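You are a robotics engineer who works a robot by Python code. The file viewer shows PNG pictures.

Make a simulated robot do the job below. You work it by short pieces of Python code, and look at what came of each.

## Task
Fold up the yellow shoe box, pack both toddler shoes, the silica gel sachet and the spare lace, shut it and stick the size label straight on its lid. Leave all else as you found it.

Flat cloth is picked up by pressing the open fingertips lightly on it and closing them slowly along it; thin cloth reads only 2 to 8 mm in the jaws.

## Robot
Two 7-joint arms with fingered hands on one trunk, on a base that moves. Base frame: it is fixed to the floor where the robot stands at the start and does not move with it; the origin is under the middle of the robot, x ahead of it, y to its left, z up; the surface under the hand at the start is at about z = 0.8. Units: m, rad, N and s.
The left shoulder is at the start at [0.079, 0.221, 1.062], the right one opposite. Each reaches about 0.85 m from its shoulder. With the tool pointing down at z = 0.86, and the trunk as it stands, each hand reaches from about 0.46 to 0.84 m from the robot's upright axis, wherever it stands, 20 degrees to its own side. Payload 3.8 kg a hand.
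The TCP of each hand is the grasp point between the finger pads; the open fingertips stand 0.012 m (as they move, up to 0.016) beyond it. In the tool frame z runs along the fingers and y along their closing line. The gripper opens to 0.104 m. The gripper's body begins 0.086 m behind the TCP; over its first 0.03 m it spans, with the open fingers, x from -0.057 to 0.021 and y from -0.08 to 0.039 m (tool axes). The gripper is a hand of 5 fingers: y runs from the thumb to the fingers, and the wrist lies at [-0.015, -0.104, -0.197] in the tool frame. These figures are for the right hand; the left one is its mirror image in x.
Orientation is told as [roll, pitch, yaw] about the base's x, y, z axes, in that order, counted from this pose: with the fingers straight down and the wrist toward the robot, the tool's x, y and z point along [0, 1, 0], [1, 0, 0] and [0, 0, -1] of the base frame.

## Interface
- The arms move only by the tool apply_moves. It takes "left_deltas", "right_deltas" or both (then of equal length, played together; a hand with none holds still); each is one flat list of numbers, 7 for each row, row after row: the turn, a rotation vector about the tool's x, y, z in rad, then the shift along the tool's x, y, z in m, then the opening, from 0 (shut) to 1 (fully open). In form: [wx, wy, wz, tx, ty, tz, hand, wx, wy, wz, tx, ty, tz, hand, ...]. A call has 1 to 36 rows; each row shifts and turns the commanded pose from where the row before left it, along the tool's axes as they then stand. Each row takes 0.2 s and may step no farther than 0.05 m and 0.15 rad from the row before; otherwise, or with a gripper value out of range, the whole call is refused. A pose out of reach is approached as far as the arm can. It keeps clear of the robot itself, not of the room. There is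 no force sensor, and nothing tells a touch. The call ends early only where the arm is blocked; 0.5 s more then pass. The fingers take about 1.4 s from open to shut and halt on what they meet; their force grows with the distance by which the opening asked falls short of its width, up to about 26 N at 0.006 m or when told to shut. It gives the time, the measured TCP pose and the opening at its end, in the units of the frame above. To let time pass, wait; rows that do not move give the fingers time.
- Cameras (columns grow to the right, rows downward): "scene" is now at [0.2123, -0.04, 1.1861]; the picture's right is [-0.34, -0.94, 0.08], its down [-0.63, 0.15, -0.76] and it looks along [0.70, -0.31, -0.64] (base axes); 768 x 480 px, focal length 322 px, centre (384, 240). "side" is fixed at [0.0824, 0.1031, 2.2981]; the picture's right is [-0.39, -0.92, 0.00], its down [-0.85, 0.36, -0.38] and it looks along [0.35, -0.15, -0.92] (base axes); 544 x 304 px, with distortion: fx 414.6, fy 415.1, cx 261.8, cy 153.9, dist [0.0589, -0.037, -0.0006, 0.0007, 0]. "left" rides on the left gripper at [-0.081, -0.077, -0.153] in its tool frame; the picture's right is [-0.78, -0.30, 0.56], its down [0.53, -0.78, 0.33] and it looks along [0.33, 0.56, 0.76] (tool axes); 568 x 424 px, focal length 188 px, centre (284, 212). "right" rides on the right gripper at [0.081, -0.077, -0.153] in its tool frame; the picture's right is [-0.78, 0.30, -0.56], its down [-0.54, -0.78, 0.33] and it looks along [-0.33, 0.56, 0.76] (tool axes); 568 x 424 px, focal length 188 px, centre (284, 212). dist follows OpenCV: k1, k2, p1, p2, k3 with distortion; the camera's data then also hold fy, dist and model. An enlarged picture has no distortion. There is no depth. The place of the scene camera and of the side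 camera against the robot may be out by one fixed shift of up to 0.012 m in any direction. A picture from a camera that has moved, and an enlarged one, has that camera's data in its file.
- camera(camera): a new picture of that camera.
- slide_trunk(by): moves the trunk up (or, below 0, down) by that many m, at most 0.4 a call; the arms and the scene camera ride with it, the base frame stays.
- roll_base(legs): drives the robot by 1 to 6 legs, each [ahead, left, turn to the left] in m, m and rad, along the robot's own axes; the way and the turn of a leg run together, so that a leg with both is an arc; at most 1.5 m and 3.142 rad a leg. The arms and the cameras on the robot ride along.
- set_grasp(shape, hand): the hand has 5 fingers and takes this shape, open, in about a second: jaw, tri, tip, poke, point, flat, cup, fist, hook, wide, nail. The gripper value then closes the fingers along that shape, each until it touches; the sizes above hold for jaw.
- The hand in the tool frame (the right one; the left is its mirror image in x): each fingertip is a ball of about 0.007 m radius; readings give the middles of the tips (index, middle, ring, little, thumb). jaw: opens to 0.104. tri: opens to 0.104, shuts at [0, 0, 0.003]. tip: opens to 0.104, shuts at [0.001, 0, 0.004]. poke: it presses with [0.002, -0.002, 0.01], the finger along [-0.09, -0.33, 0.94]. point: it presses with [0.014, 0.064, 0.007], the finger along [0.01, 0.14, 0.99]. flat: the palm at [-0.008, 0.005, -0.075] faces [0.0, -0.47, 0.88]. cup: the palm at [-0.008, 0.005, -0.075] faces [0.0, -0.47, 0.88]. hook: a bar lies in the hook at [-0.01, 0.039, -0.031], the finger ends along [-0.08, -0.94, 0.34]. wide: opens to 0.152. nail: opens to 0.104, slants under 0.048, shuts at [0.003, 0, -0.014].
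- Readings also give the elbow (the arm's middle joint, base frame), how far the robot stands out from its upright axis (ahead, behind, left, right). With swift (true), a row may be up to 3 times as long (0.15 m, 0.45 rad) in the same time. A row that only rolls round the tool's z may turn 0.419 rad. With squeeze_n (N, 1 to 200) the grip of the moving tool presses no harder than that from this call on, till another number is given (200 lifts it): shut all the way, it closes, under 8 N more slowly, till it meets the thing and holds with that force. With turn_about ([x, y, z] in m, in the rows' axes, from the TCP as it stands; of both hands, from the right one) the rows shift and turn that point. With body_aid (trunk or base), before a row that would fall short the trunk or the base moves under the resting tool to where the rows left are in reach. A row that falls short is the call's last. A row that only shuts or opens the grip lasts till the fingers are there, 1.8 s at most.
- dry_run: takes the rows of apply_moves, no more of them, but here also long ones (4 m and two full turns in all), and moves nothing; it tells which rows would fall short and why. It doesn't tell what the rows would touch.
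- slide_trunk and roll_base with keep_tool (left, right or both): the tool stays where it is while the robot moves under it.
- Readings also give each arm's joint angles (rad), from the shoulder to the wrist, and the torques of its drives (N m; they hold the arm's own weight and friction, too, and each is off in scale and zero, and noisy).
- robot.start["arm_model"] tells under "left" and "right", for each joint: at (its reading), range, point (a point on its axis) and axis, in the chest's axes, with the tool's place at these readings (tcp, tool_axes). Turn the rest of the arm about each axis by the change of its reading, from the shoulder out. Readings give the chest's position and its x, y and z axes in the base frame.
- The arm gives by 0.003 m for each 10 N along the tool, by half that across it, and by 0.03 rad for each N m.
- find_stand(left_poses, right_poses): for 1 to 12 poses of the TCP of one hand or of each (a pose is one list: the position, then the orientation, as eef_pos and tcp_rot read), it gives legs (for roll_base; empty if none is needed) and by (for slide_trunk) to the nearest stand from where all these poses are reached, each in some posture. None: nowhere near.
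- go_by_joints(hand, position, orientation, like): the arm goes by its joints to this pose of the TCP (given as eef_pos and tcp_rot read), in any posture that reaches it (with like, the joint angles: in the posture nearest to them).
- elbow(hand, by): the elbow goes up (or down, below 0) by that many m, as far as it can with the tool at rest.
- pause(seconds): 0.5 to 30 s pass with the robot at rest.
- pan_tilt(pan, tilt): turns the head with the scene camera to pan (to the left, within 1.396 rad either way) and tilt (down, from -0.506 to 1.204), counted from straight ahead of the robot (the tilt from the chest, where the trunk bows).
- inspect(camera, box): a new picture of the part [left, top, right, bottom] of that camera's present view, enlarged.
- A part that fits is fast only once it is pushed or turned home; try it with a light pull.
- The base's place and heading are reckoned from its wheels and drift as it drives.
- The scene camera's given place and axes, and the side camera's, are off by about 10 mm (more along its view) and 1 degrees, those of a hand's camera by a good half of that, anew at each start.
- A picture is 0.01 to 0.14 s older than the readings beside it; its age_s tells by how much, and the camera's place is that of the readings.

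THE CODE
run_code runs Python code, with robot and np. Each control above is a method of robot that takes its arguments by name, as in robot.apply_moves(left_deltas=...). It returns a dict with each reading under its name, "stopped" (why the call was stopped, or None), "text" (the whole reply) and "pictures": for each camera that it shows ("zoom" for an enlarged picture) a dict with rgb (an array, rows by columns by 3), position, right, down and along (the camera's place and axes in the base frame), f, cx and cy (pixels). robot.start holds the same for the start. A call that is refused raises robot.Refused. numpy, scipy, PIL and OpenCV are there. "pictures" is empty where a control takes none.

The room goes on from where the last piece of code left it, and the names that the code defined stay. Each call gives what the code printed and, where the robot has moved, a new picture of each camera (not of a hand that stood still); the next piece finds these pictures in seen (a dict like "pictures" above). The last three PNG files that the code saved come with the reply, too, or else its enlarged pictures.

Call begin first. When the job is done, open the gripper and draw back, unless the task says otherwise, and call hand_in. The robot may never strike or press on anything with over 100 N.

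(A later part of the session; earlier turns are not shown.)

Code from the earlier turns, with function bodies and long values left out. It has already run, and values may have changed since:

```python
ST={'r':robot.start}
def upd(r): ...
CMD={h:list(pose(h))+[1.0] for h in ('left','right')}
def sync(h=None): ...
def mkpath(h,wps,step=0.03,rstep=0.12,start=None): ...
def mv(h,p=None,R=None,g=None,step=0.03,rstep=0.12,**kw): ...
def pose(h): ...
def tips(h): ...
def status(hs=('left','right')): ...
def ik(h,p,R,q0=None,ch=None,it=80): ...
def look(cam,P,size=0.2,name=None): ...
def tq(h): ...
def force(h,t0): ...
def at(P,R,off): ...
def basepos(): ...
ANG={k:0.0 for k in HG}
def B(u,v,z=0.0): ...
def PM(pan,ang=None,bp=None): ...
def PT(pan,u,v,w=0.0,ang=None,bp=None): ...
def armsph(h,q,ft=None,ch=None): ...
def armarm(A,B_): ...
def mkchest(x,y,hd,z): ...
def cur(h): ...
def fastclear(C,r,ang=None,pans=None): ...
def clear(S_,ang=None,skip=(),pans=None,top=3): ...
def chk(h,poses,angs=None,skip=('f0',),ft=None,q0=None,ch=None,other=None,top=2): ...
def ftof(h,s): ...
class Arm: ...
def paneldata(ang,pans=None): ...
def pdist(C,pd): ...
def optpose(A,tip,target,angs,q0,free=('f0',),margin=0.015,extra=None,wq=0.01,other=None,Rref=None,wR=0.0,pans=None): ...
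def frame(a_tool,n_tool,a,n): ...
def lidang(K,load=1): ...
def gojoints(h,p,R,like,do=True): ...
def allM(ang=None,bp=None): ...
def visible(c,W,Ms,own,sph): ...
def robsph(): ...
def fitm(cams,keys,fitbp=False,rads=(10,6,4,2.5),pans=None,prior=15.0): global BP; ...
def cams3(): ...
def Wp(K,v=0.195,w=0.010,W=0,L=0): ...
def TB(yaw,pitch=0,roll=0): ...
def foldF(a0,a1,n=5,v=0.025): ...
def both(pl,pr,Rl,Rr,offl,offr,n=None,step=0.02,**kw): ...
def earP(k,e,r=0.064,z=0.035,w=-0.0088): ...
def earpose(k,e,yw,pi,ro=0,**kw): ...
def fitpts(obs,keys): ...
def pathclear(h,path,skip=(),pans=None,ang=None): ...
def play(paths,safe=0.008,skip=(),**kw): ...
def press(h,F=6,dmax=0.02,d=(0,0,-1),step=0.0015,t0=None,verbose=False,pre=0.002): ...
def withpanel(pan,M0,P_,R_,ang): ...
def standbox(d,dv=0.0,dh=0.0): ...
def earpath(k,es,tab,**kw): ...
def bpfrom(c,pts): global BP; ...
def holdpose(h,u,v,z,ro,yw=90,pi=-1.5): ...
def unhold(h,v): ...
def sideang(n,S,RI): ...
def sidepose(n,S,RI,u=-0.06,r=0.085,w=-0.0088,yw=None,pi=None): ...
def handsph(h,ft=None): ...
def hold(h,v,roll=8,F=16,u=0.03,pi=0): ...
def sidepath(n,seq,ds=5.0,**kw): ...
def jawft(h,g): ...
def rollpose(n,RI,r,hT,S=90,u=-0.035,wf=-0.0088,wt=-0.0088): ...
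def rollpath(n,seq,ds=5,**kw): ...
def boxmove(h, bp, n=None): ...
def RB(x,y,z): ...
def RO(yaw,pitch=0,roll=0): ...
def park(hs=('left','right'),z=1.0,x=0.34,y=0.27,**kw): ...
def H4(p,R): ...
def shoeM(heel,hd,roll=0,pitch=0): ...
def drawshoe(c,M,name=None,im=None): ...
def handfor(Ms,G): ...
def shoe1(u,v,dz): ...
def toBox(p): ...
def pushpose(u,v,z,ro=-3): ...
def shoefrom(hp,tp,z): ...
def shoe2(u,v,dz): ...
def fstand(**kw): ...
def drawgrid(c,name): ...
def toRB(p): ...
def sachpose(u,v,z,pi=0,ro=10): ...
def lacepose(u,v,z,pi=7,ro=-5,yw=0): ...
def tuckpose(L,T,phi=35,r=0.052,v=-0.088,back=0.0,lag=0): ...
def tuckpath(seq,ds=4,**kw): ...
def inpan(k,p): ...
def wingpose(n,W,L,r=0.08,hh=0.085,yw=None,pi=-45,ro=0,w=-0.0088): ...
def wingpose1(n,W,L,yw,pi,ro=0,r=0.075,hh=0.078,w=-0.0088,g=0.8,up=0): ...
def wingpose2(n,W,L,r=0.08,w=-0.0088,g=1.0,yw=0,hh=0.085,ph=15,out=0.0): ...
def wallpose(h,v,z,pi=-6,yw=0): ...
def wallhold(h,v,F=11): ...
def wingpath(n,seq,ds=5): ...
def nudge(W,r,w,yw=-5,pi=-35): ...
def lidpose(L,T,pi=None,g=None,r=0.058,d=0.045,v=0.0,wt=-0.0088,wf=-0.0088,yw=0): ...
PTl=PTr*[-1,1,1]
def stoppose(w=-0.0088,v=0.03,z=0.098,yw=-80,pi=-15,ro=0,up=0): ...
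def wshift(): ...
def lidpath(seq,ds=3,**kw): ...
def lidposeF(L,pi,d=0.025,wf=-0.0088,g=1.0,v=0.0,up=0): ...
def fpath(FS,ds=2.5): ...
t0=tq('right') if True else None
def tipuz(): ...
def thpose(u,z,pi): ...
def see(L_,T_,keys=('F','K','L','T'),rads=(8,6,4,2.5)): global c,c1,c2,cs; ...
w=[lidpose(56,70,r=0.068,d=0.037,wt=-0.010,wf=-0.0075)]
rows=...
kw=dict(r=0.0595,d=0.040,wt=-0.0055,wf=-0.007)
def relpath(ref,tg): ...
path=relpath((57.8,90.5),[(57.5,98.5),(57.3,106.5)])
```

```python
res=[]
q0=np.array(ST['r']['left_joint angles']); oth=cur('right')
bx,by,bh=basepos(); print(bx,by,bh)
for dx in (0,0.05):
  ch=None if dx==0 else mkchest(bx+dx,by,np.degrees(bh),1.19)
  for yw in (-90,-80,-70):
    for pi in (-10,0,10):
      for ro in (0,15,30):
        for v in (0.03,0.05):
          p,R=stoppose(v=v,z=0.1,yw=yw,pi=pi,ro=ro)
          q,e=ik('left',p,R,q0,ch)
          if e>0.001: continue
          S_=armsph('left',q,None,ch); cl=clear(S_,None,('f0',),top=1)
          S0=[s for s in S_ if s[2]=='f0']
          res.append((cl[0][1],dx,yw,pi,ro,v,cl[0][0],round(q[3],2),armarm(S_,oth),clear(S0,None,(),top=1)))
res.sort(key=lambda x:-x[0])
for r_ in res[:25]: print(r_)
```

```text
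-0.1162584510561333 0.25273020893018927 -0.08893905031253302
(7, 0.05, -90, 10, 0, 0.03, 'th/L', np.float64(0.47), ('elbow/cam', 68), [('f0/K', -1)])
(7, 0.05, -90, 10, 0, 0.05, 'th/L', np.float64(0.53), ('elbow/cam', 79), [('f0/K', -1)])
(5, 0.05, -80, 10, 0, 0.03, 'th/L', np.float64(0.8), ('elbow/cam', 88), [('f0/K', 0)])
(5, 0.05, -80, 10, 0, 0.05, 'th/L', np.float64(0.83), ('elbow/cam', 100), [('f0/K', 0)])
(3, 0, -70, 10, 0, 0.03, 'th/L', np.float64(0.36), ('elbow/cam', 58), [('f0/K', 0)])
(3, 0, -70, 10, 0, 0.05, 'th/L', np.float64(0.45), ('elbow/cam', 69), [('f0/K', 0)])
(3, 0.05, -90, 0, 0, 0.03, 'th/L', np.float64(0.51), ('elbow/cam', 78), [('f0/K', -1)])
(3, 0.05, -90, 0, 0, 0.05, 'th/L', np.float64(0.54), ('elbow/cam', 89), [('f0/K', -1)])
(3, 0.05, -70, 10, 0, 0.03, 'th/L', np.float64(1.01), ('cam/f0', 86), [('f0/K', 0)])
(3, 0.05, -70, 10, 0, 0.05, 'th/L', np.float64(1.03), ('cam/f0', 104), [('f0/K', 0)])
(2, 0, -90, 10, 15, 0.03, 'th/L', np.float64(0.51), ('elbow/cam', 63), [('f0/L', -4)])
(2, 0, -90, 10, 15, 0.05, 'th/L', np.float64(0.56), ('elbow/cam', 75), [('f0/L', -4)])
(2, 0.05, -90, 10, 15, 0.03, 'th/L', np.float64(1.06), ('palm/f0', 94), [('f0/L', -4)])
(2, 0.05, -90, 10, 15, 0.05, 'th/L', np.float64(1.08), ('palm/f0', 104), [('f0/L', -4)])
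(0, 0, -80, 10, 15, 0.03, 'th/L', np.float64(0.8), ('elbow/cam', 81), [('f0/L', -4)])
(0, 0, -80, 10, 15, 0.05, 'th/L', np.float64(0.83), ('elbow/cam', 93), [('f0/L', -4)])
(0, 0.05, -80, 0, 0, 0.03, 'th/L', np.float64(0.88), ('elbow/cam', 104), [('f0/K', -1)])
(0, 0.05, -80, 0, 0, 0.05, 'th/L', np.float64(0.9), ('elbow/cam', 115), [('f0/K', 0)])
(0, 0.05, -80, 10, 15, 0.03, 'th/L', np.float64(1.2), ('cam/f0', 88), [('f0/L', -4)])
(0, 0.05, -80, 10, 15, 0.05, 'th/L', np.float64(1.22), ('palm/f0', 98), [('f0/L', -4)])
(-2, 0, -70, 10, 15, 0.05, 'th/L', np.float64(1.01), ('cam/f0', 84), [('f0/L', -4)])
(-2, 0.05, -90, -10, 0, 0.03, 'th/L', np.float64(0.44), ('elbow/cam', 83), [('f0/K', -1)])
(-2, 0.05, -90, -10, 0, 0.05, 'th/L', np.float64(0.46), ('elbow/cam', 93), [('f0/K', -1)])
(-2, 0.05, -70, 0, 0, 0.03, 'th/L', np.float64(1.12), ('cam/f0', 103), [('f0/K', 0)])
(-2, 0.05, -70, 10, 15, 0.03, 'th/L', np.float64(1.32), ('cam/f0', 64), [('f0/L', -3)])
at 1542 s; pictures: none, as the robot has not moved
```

```python
def rimpose(up=0,u=-0.072,v=0.1262,yw=-80,pi=-10,ro=0): 
    R=TB(yw,pi,ro); return at(B(u,v,0.1175+0.006+up),R,PTl),R
for yw,pi,ro in [(-80,-10,0),(-80,-20,0),(-70,-10,0),(-80,0,0),(-60,-10,0)]:
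    print(yw,pi,ro,end=' '); chk('left',[rimpose(yw=yw,pi=pi,ro=ro)],skip=('f0',),other=cur('right'),top=3)
p,R=rimpose(); q,e=ik('left',p,R,q0); print(clear([s for s in armsph('left',q) if s[2]=='f0'],None,(),top=4))
print(B(0,0,0),np.round(toBox(PT('Rl',0,0.247,0)),4))
```

```text
-80 -10 0 0 e0 [ 0.61  0.52 -0.26  1.63  1.36 -1.55 -0.97] [('th/Sl', 33), ('th/Rl', 33), ('th/F', 36)] ('f0/th', 113)
-80 -20 0 0 e0 [ 0.52  0.47 -0.16  1.58  1.45 -1.51 -1.1 ] [('th/Sl', 32), ('th/Rl', 32), ('th/F', 34)] ('f0/th', 113)
-70 -10 0 0 e0 [ 0.49  0.54 -0.21  1.79  1.27 -1.47 -0.79] [('th/Sl', 31), ('th/Rl', 31), ('th/F', 34)] ('f0/th', 113)
-80 0 0 0 e0 [ 0.72  0.54 -0.38  1.65  1.26 -1.63 -0.86] [('th/Wl', 32), ('th/T', 33), ('th/Sl', 34)] ('f0/th', 113)
-60 -10 0 0 e0 [ 0.38  0.55 -0.17  1.93  1.15 -1.39 -0.6 ] [('th/Sl', 29), ('th/Rl', 30), ('th/F', 32)] ('cam/cam', 101)
[('f0/Rl', -1), ('f0/Sl', -1), ('f0/Il', -1), ('f0/Wl', 0)]
[0.4469 0.1624 0.7997] [0.     0.1245 0.1175]
at 1542 s; pictures: none, as the robot has not moved
```

```python
sync('left')
p,R=rimpose(up=0.03,v=0.14); p2,_=rimpose(up=0.008,v=0.1255)
play({'left':mkpath('left',[(p,R,0),(p2,R,0,0.01)],step=0.03)},safe=0.0)
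upd(robot.pause(seconds=0.5))
cs=cams3(); fitm(cs,['F','K','L','T'],True,(4,2.5))
print(np.round(toBox(tips('left')[0]),4))
c=look('left',B(-0.07,0.125,0.12),0.15,'c.png'); c2=look('right',B(-0.07,0.125,0.12),0.15,'b.png'); c1=look('scene',B(-0.07,0.125,0.12),0.2,'a.png')
```

```text
left p [0.3961 0.3558 0.9214] rpy deg [  0.1  -9.9 -85.9] gap 0.0001 err mm [-0.8 -0.7 -0. ] rerr 0.004 q [ 0.62  0.52 -0.26  1.64  1.36 -1.57 -0.96]
{'F': '89.1±0.1', 'K': '89.7±0.2', 'L': '59.6±0.3', 'T': '92.3±0.6'} BP [ 0.4481  0.162  -0.0956] n 762 med 0.33
[-0.0736  0.1243  0.1335]
at 1545 s; pictures: scene, left, side, c.png, b.png, a.png
```

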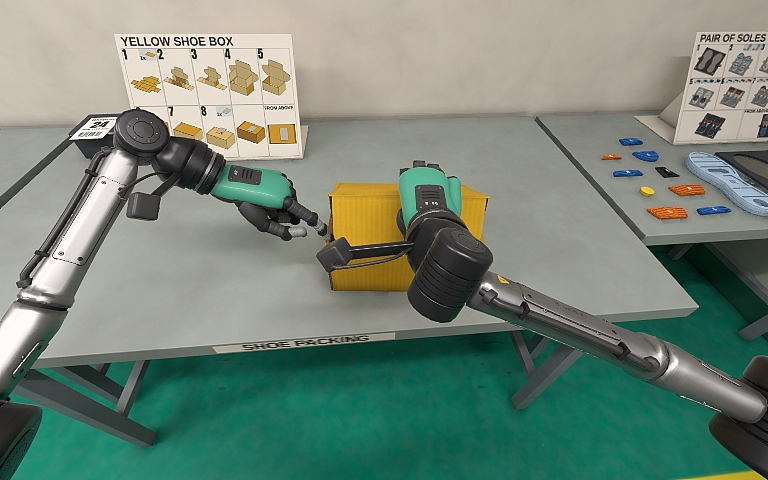

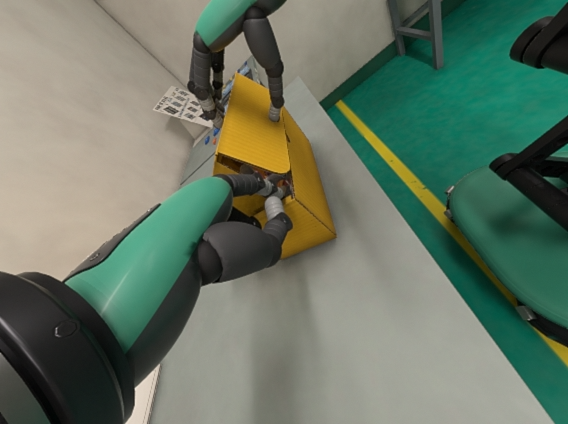

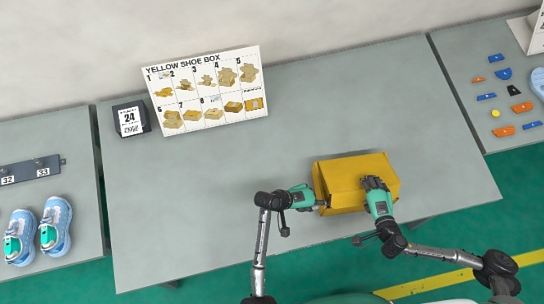

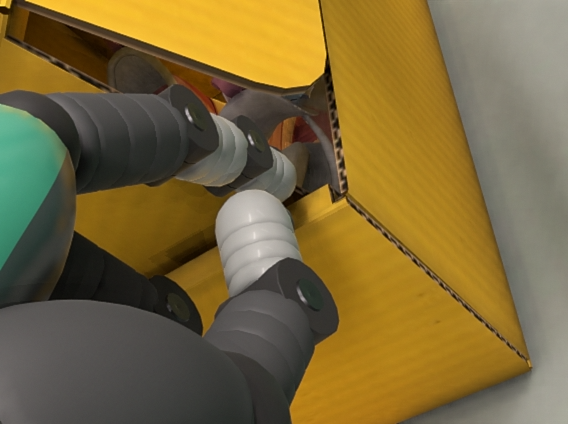

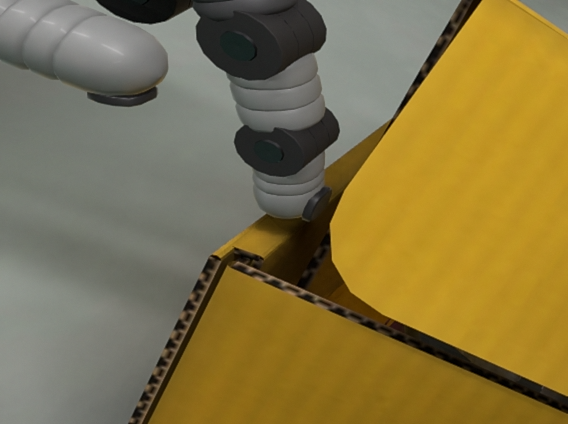

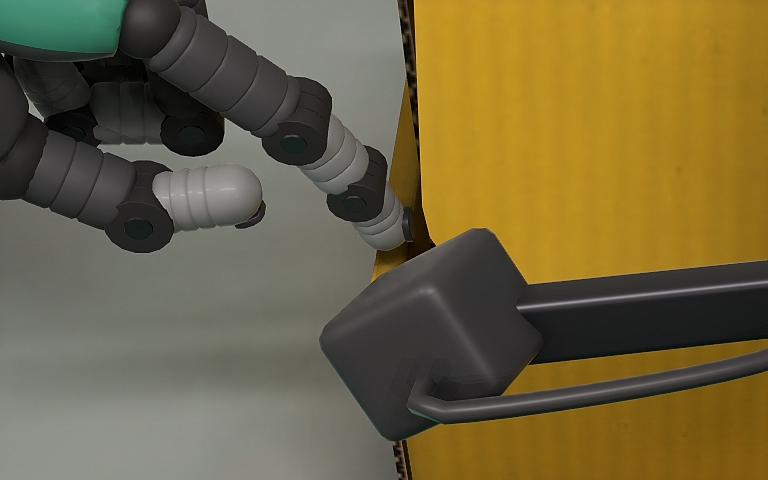

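```python
mv('left',CMD['left'][0]+[0.0005,0.001,-0.003],safe=None,quiet=True)
tl0=press('left',F=7,dmax=0.014,step=0.0015,verbose=True,pre=0.002)
print(np.round(toBox(tips('left')[0]),4))
c2=look('right',B(-0.07,0.125,0.12),0.15,'b.png')
```

```text
0.0015 [0.7 0.3 1.2] [ 0.  -0.1 -0.1]
0.003 [-0.4 -0.1  0.6] [-0.3  0.1  0.1]
0.0045 [ 0.4 -1.   0.5] [ 0.  -0.1  1. ]
0.006 [-0.6  0.5  1.4] [-0.4 -0.8  2.5]
0.0075 [-0.3  0.5  2.6] [ 0.  -0.9  3.5]
0.009 [ 0.2 -0.3  4.2] [-0.4 -1.3  4.5]
0.0105 [-0.  1.  5.] [-0.3 -1.8  5.4]
0.012 [-0.1 -0.8  4.9] [-0.6 -1.9  7.8]
press left s 0.012 p [0.3973 0.3567 0.9093] err [-0.1 -0.8  4.9] f [-0.6 -1.9  7.8]
[-0.0725  0.1248  0.1237]
at 1551 s; pictures: scene, left, side, b.png
```

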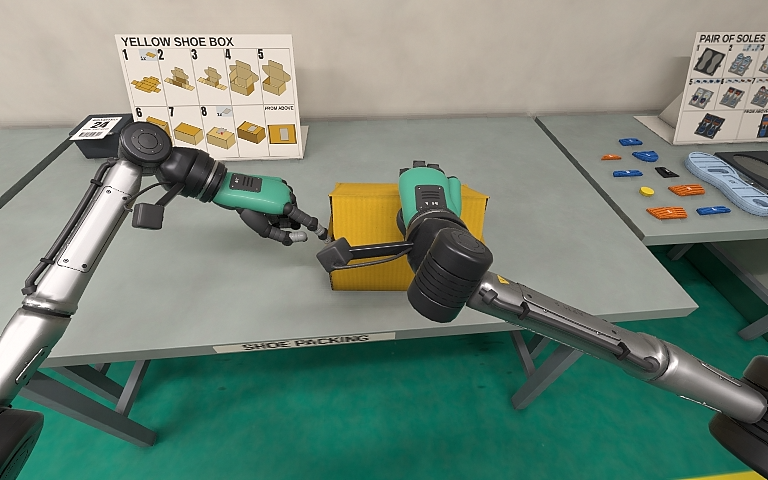

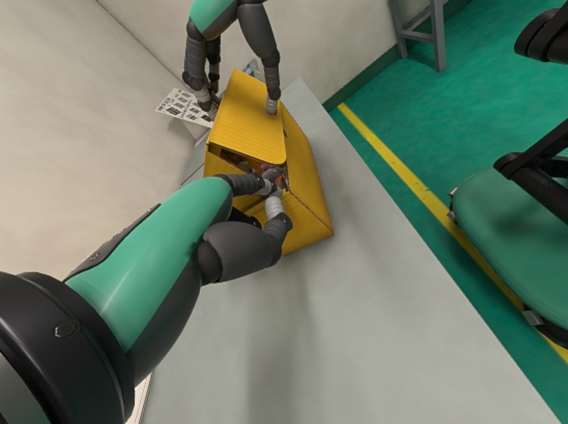

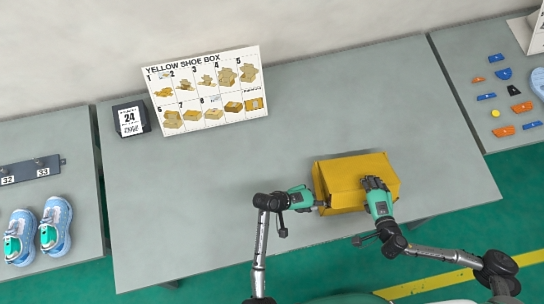

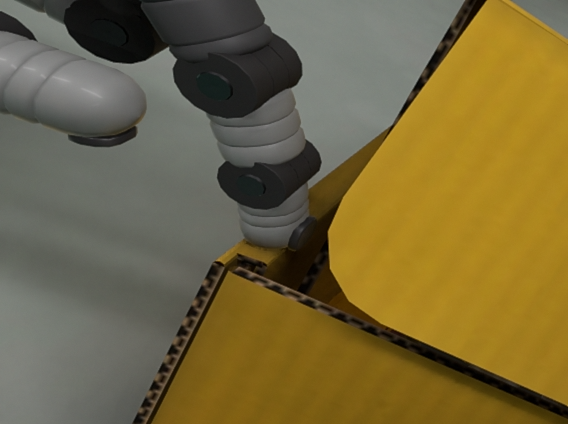

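```python
g0=CMD['right'][2]
ftT=(np.array(tips('right'))-pose('right')[0])@pose('right')[1]
def cpose(L_,T_,r=0.0596,wt=-0.0055,wf=-0.0075):
    a=dict(L=L_,T=T_); P=PT('T',0.371+r,-0.0005,wt,a); M=np.linalg.inv(PM('L',a)); best=None
    for pi in np.arange(-60,0,0.25):
        R=TB(0,pi); p=at(P,R,ftT[4]); w=(M@np.r_[p+R@ftT[0],1])[2]
        if best is None or abs(w-wf)<best[0]: best=(abs(w-wf),p,R,pi)
    return best[1],best[2],g0
print(np.round(inpan('T',tips('right')[4]),4),np.round(inpan('L',tips('right')[0]),4),CMD['right'][0],pose('right')[0])
seq=[(59,95),(58.3,100),(58,106)]
ps=[cpose(*x) for x in seq]
for x,(p,R,g) in zip(seq,ps): print(x,np.round(p,4),np.round(np.degrees(np.arcsin(-R[0,2])),1))
t0r=tq('right')
play({'right':mkpath('right',ps,step=0.003,rstep=0.04)},safe=None); upd(robot.pause(seconds=0.5))
print(force('right',t0r),force('left',tl0))
see(58,104)
```

```text
[ 0.4314 -0.0015 -0.004 ] [ 0.3405  0.0048 -0.009 ] [0.3875 0.1664 0.9777] [0.3874 0.1668 0.9755]
(59, 95) [0.3909 0.1675 0.975 ] -30.6
(58.3, 100) [0.3963 0.167  0.974 ] -29.6
(58, 106) [0.4028 0.1664 0.9713] -27.9
right p [0.4017 0.1666 0.9719] rpy deg [  0.4 -28.   -5.7] gap 0.064 err mm [-1.2  0.2  0.6] rerr 0.006 q [ 0.83  0.53 -1.06  2.11 -0.11 -1.47  1.15]
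[-2.9406 -2.1025  0.8627] [-0.3858 -2.8918  8.1994]
{'F': '89.7±0.1', 'K': '90.1±0.2', 'L': '58.7±0.2', 'T': '102.7±0.3'} BP [ 0.4491  0.1624 -0.09  ] n 791 med 0.16
{'F': '89.6±0.1', 'K': '90.5±0.1', 'L': '58.3±0.1', 'T': '103.2±0.2'} BP [ 0.4495  0.1624 -0.0907] n 1547 med 0.47
[array([ 0.3227,  0.0054, -0.0097]), array([ 0.3216, -0.0108, -0.0094])] [ 0.4283  0.0003 -0.0053] tip [-0.0843  0.      0.1279]
at 1553 s; pictures: scene, right, left, side, c.png, b.png, a.png
```

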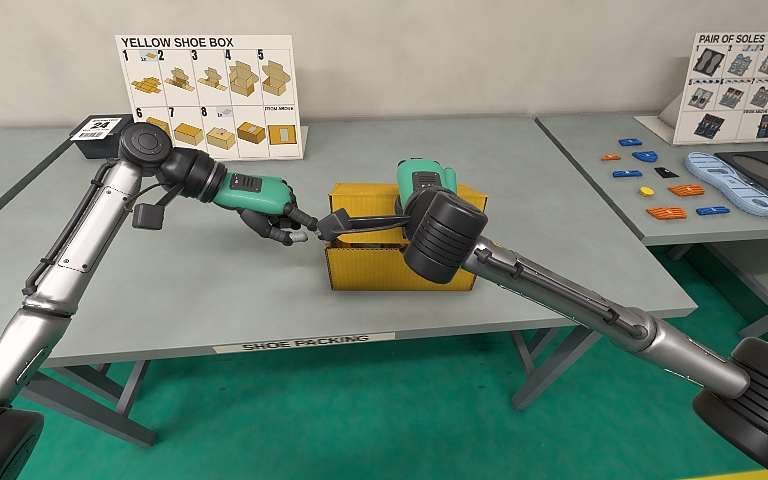

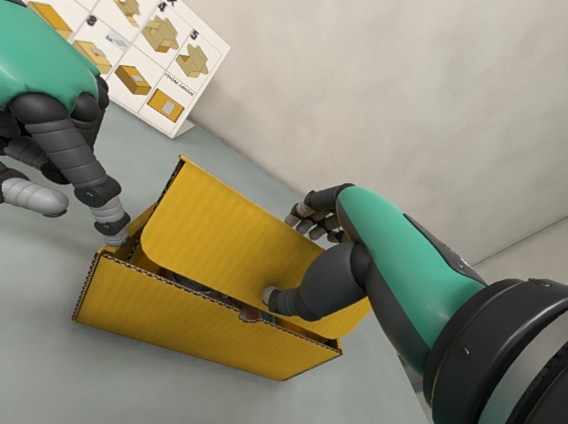

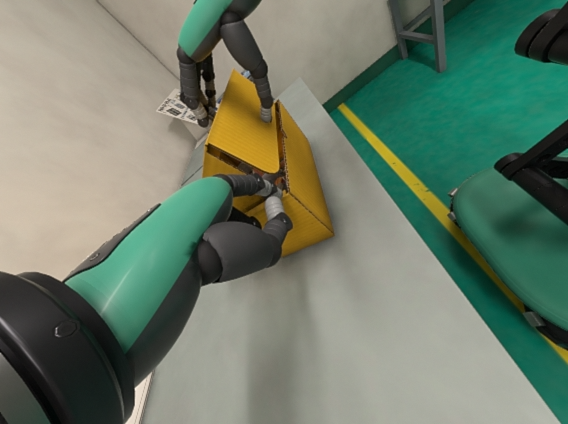

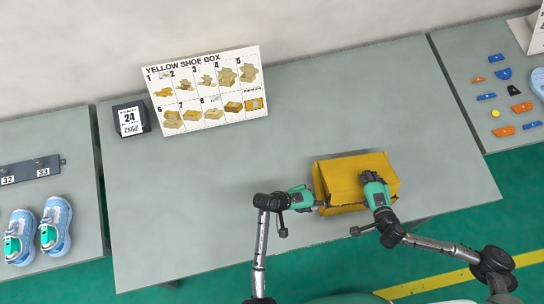

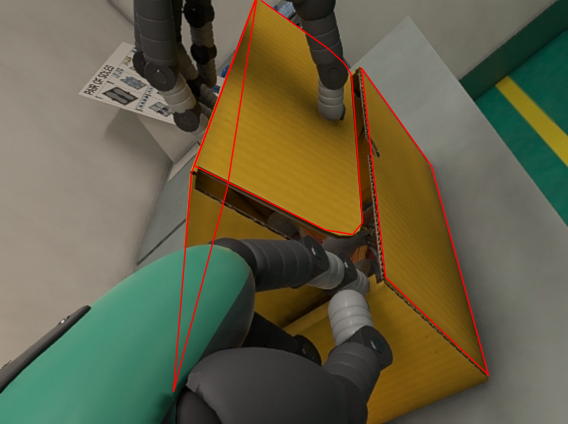

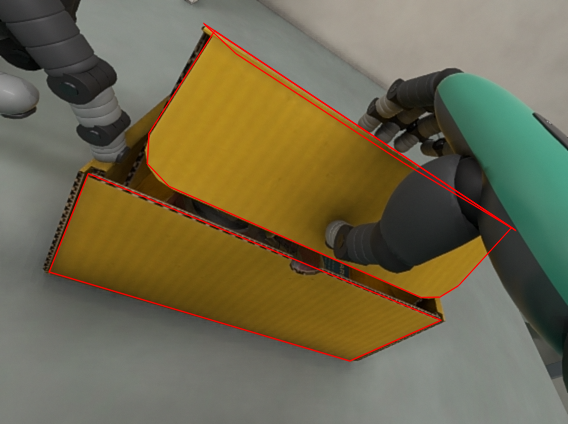

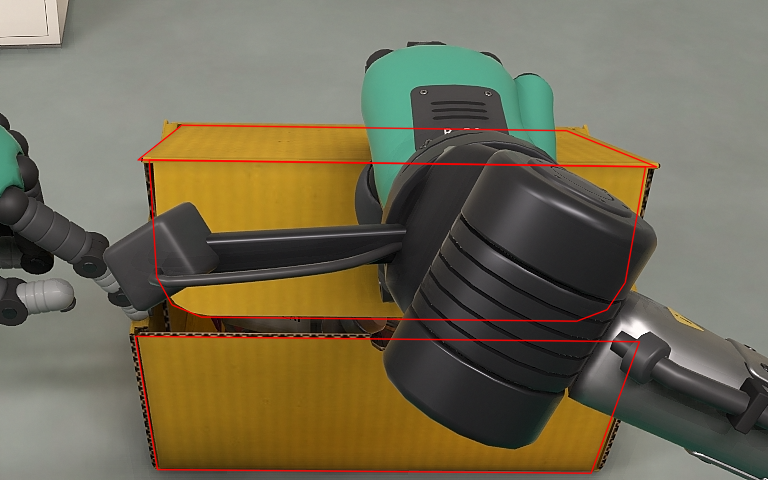

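```python
def rel(seq,ref,**k):
    p0,R_0,_=cpose(*ref,**k); pc,Rc,gc=CMD['right']
    thc=pc+Rc@ftT[4]; off=thc-(p0+R_0@ftT[4]); print('off',np.round(off,4))
    return [(cpose(*x,**k)[0]+off,cpose(*x,**k)[1],gc) for x in seq]
seq=[(58.8,106),(62,105.5),(65.5,104)]
for x in seq: print(np.round(toBox(PT('T',0.4516,0,0,dict(L=x[0],T=x[1]))),4),np.round(toBox(PT('T',0.4283,0,-0.0053,dict(L=x[0],T=x[1]))),4))
ps=rel(seq,(58.3,103.2),r=0.0573,wt=-0.0053,wf=-0.008)
for x,(p,R,g) in zip(seq,ps): print(x,np.round(p,4),np.round(np.degrees(np.arcsin(-R[0,2])),1))
play({'right':mkpath('right',ps,step=0.003,rstep=0.04)},safe=None); upd(robot.pause(seconds=0.5))
print(force('right',t0r),force('left',tl0))
see(65.5,103.5)
```

```text
[-0.0805 -0.      0.1252] [-0.0797 -0.      0.1491]
[-0.0814 -0.      0.1161] [-0.0818 -0.      0.14  ]
[-0.0832 -0.      0.1062] [-0.0843 -0.      0.1301]
off [ 0.0025 -0.0003 -0.0003]
(58.8, 106) [0.4055 0.1663 0.9683] -26.9
(62, 105.5) [0.4023 0.1666 0.961 ] -30.1
(65.5, 104) [0.3981 0.167  0.9533] -34.1
right p [0.3973 0.1677 0.9523] rpy deg [ -0.1 -34.3  -5.2] gap 0.0623 err mm [-0.8  0.7 -1. ] rerr 0.002 q [ 0.76  0.56 -1.13  2.12 -0.3  -1.39  1.23]
[ 0.9495 -1.235   0.0465] [ 0.0521 -3.0452  9.0155]
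{'F': '89.4±0.1', 'K': '90.0±0.2', 'L': '66.4±0.3', 'T': '103.4±0.7'} BP [ 0.4515  0.1622 -0.079 ] n 778 med 0.07
{'F': '89.5±0.1', 'K': '89.4±0.1', 'L': '67.3±0.1', 'T': '101.5±0.4'} BP [ 0.4517  0.1621 -0.0794] n 1503 med 0.38
[array([ 0.3228,  0.0067, -0.0072]), array([ 0.3225, -0.0102, -0.0068])] [ 0.4294  0.0019 -0.0051] tip [-0.0844  0.      0.1049]
at 1556 s; pictures: scene, right, side, c.png, b.png, a.png
```

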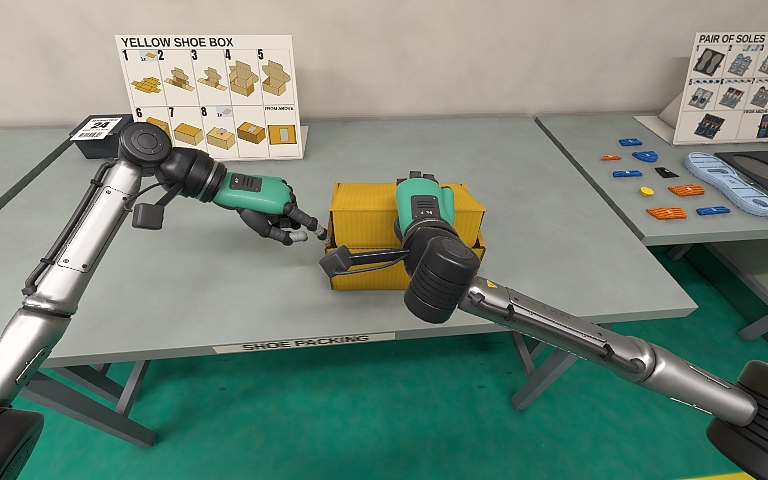

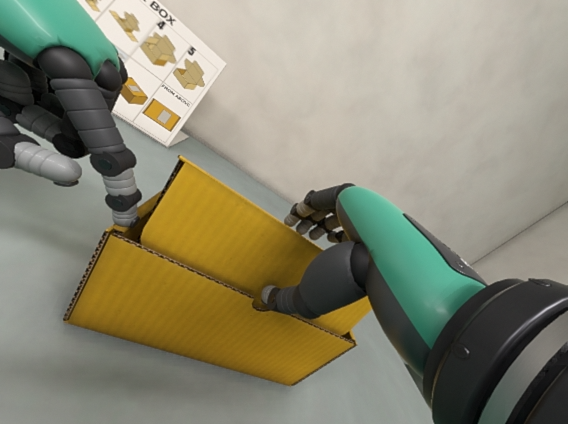

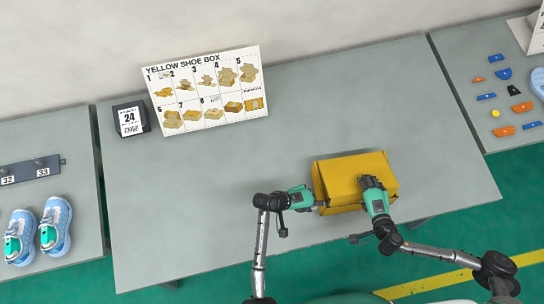

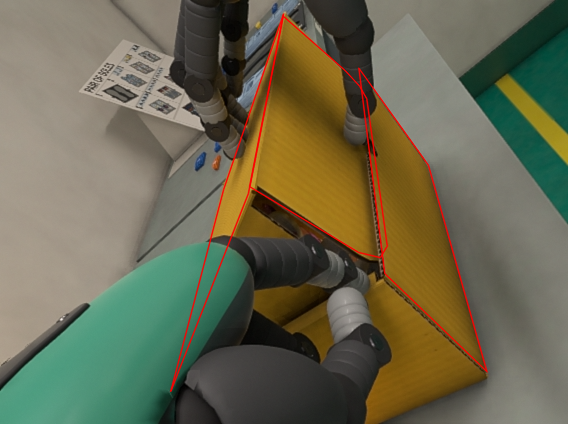

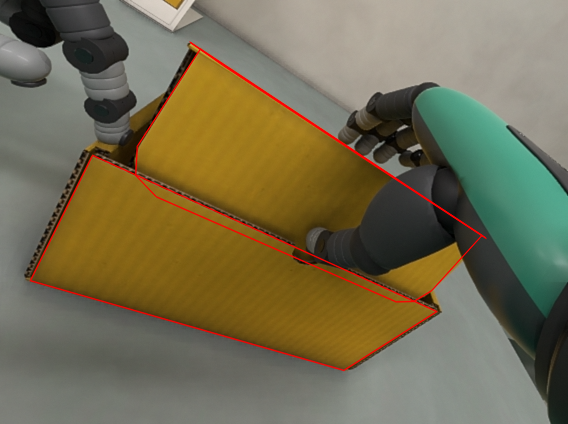

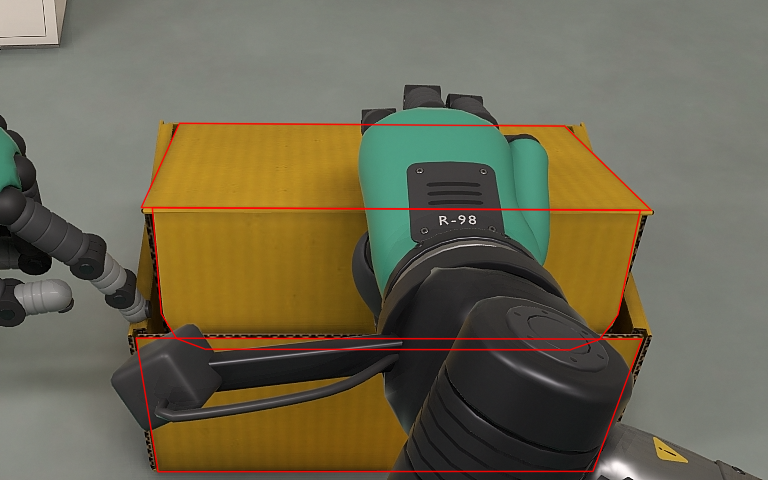

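```python
def fpose(L_,pi,d=0.048,wf=-0.007):
    R=TB(0,pi); return at(PT('L',0.371-d,-0.002,wf,dict(L=L_)),R,(ftT[0]+ftT[1])/2),R,g0
seq=[(68.5,-29),(70.5,-20),(72,-10),(73,-2)]
ps=[fpose(*x) for x in seq]
print(CMD['right'][0],fpose(67.3,-34.1)[0])
for x,(p,R,g) in zip(seq,ps): print(x,np.round(p,4),np.round(toBox(p+R@ftT[4]),4))
play({'right':mkpath('right',ps,step=0.005,rstep=0.06)},safe=None); upd(robot.pause(seconds=0.5))
print(force('right',t0r),force('left',tl0))
p,R,g=CMD['left']
play({'left':mkpath('left',[(p+[0,0,0.008],R,g,0.004),(p+[0,0.012,0.025],R,g,0.01),(p+[-0.02,0.09,0.05],R,g,0.03)])},safe=None)
see(73,99)
```

```text
[0.3981 0.167  0.9533] [0.3973 0.1668 0.9521]
(68.5, -29) [0.3947 0.167  0.9529] [-0.0895 -0.0002  0.1323]
(70.5, -20) [0.3911 0.1673 0.9547] [-0.0962 -0.0002  0.1395]
(72, -10) [0.3888 0.1674 0.9584] [-0.1007 -0.0002  0.1495]
(73, -2) [0.388  0.1675 0.9617] [-0.1025 -0.0002  0.1582]
right p [0.3907 0.1686 0.9612] rpy deg [ 0.2 -2.3 -4.5] gap 0.0608 err mm [ 2.7  1.1 -0.5] rerr 0.007 q [ 0.93  0.42 -0.9   1.95  0.38 -1.69  0.96]
[ 2.2243 -0.691   0.5962] [-0.4307 -2.5316  8.7694]
left p [0.3747 0.4471 0.9566] rpy deg [  0.3  -9.9 -85.9] gap 0.0959 err mm [-2.7 -0.4  2.2] rerr 0.006 q [ 0.54  0.68 -0.07  1.7   1.52 -1.69 -1.01]
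{'F': '88.3±0.1', 'K': '90.8±0.2', 'L': '72.5±0.2', 'T': '101.3±1.2'} BP [ 0.4514  0.1626 -0.079 ] n 1013 med 0.09
{'F': '88.5±0.0', 'K': '90.4±0.1', 'L': '73.4±0.1', 'T': '99.9±0.5'} BP [ 0.4516  0.1621 -0.0775] n 1937 med 0.33
[array([ 0.3172,  0.0079, -0.0099]), array([ 0.3169, -0.0093, -0.0101])] [ 0.3817  0.0027 -0.0225] tip [-0.0859 -0.      0.0839]
at 1562 s; pictures: scene, right, left, side, c.png, b.png, a.png
```

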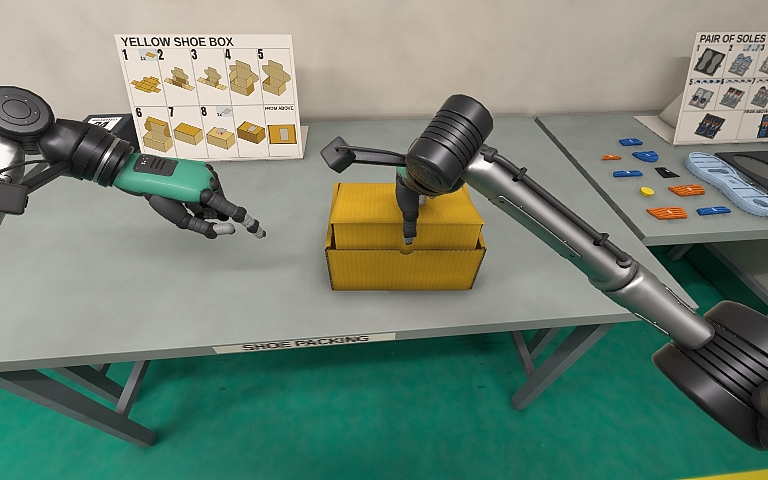

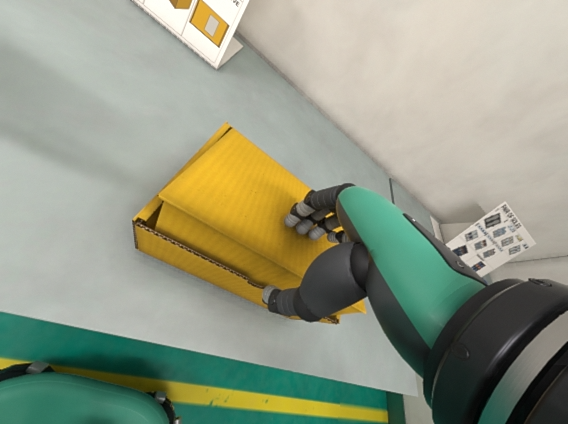

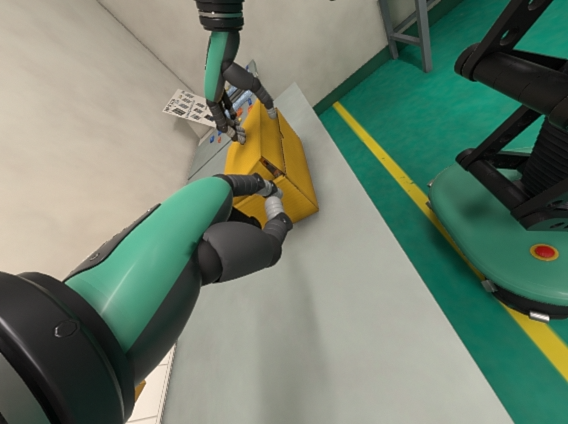

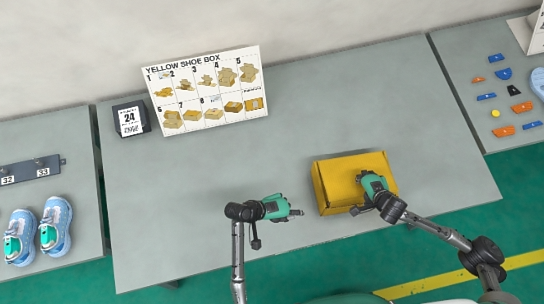

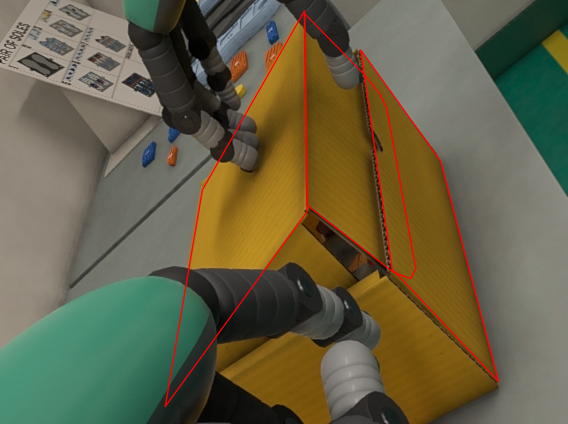

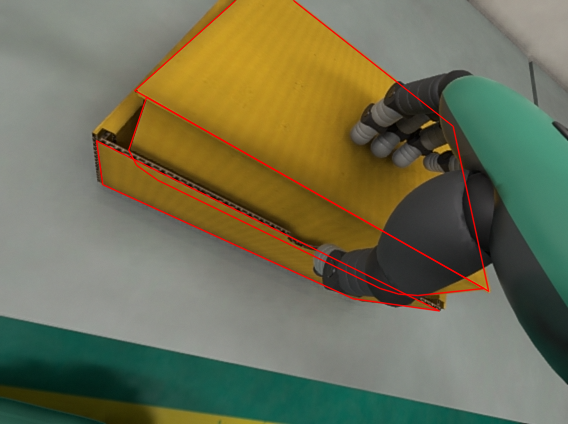

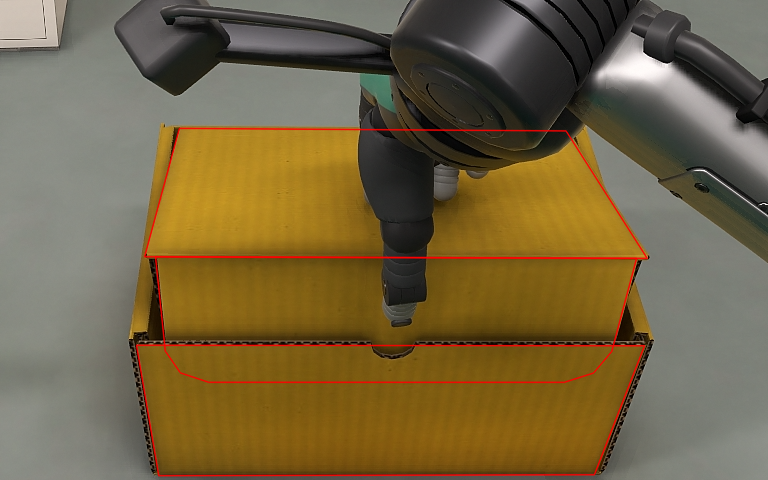

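```python
def fpose(L_,pi,d=0.052,wf=-0.008):
    R=TB(0,pi); return at(PT('L',0.371-d,-0.001,wf,dict(L=L_)),R,(ftT[0]+ftT[1])/2),R,g0
play({'right':mkpath('right',[fpose(73.5,3)],step=0.005,rstep=0.06)},safe=None); t0r=tq('right')
for L_,pi in [(76,5),(79,6),(82,7),(85,8)]:
    play({'right':mkpath('right',[fpose(L_,pi)],step=0.004,rstep=0.06)},safe=None,quiet=True)
    f=force('right',t0r); print(L_,np.round(f,1),np.round((pose('right')[0]-CMD['right'][0])*1000,1))
    if f[2]>10: break
see(85,94,keys=('F','K','L'))
```

```text
right p [0.3912 0.1677 0.9602] rpy deg [ 0.2  2.6 -4.5] gap 0.0608 err mm [ 2.  -0.6 -1.7] rerr 0.009 q [ 0.96  0.38 -0.87  1.87  0.45 -1.73  0.92]
76 [-0.6  0.8 -1.3] [ 2.1  1.8 -1.9]
79 [0.6 0.3 0.3] [0.4 0.3 0.3]
82 [ 1.   0.5 -0.6] [ 2.2  0.3 -0.6]
85 [ 0.4  0.3 -0.6] [1.8 0.4 0.3]
{'F': '88.3±0.1', 'K': '90.7±0.1', 'L': '85.1±0.2'} BP [ 0.451   0.1621 -0.0761] n 1092 med 0.05
{'F': '88.6±0.1', 'K': '90.8±0.1', 'L': '84.8±0.1'} BP [ 0.451  0.162 -0.076] n 1991 med 0.15
[array([ 0.3154,  0.0078, -0.0092]), array([ 0.3165, -0.009 , -0.0092])] [ 0.3552  0.0027 -0.0212] tip [-0.0845  0.      0.0489]
at 1567 s; pictures: scene, right, side, c.png, b.png, a.png
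```

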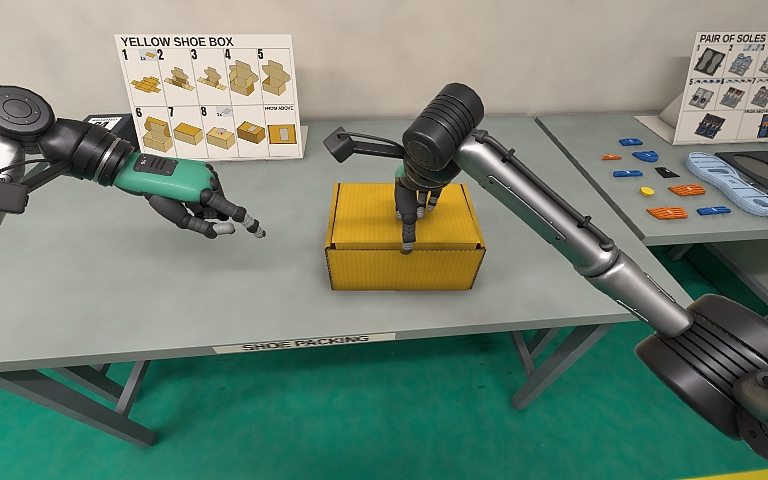

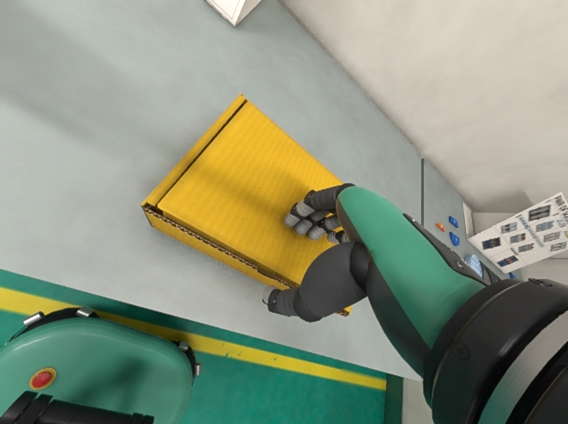

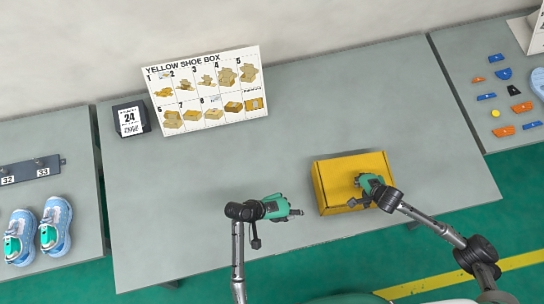

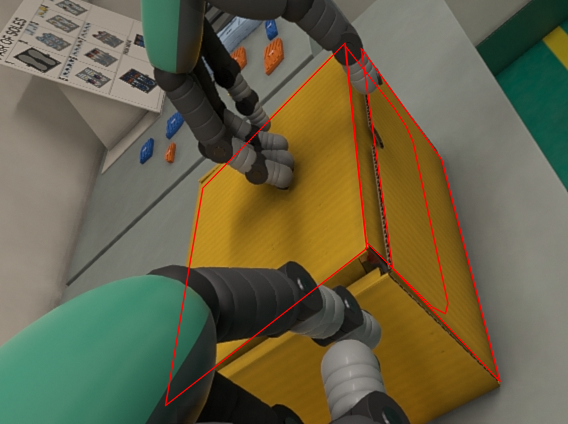

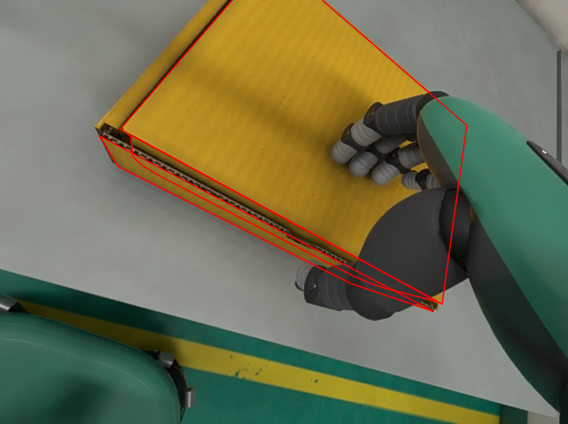

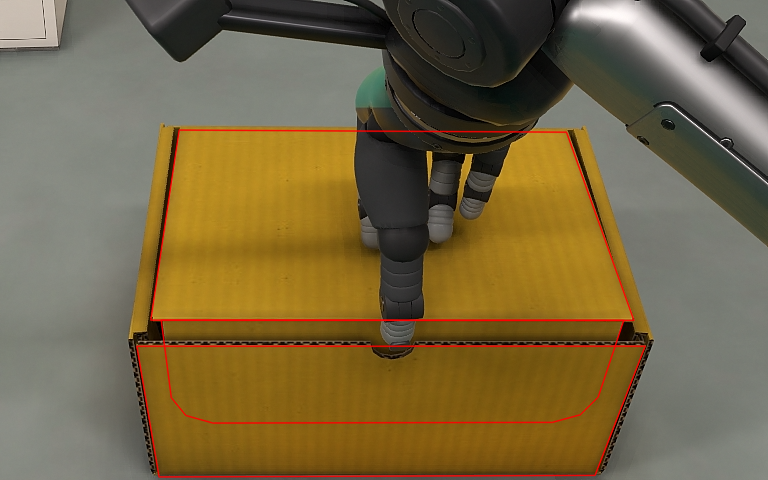

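```python
for L_,pi in [(87,8),(88.5,8),(90,8)]:
    play({'right':mkpath('right',[fpose(L_,pi,wf=-0.0075)],step=0.003,rstep=0.06)},safe=None,quiet=True)
    f=force('right',t0r); print(L_,np.round(f,1),np.round((pose('right')[0]-CMD['right'][0])*1000,1))
    if f[2]>10: break
upd(robot.pause(seconds=4))
see(90,90,keys=('F','K','L'))
```

```text
87 [-0.1  0.6 -0.7] [ 0.8  0.3 -0.2]
88.5 [-0.3  0.3 -0.2] [0.  0.4 1.2]
90 [-0.6  0.2 -0.4] [ 1.5  0.1 -0.2]
{'F': '90.6±0.1', 'K': '90.5±0.1', 'L': '90.5±0.2'} BP [ 0.4507  0.1619 -0.0775] n 1037 med 0.04
{'F': '90.1±0.1', 'K': '90.6±0.1', 'L': '90.5±0.1'} BP [ 0.451   0.1618 -0.0775] n 1967 med 0.42
[array([ 0.3181,  0.0078, -0.0079]), array([ 0.3185, -0.0094, -0.0083])] [ 0.351   0.0022 -0.0235] tip [-0.0825 -0.      0.0328]
at 1573 s; pictures: scene, right, side, c.png, b.png, a.png
```

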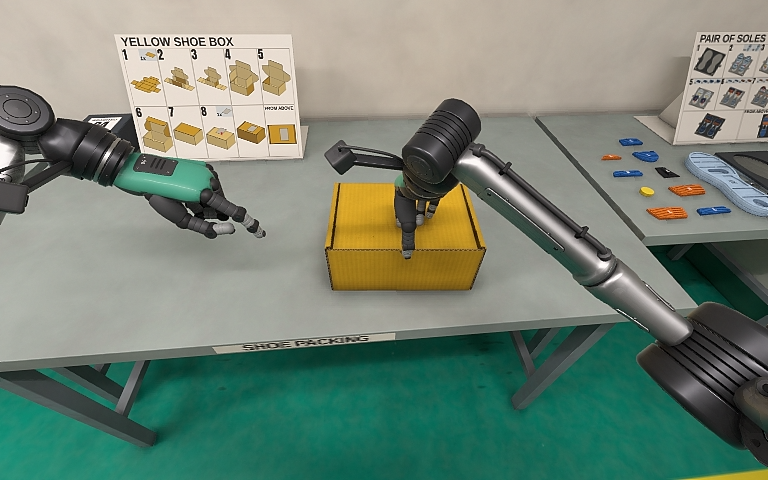

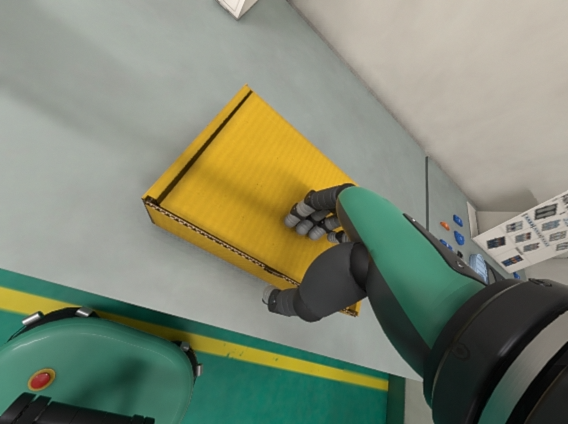

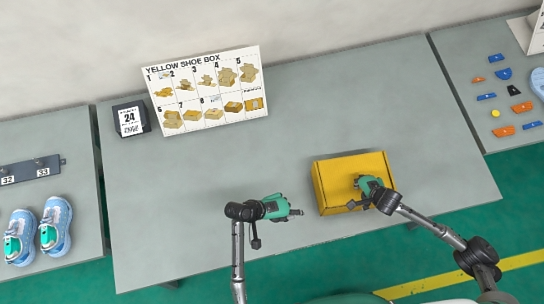

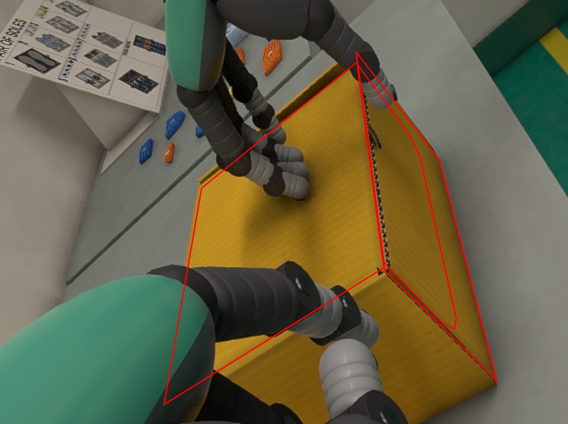

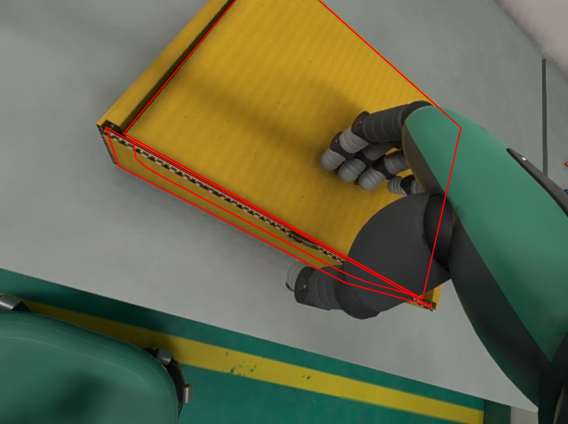

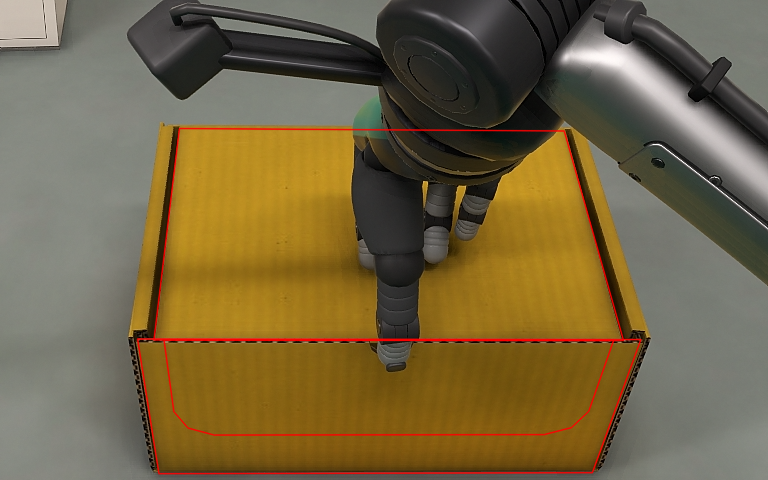

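```python
p,R,g=CMD['right']
play({'right':mkpath('right',[(p+[0,0,0.012],R,g,0.002),(p+[0,0,0.06],R,g,0.01)])},safe=None)
upd(robot.pause(seconds=3))
see(89,90,keys=('F','K','L'))
```

```text
right p [0.3819 0.1697 0.991 ] rpy deg [ 0.2  7.6 -4.5] gap 0.0607 err mm [0.3 1.1 0.3] rerr 0.008 q [ 1.03  0.34 -0.83  1.84  0.56 -1.85  0.9 ]
{'F': '90.5±0.1', 'K': '90.2±0.1', 'L': '91.0±0.2'} BP [ 0.4508  0.1619 -0.0788] n 1245 med 0.04
{'F': '89.9±0.1', 'K': '90.5±0.1', 'L': '91.0±0.1'} BP [ 0.4509  0.1617 -0.0798] n 2375 med 0.35
[array([ 0.318 ,  0.0087, -0.0691]), array([ 0.3184, -0.0085, -0.0694])] [ 0.2893  0.003  -0.0233] tip [-0.0818  0.      0.0318]
at 1579 s; pictures: scene, right, side, c.png, b.png, a.png
```

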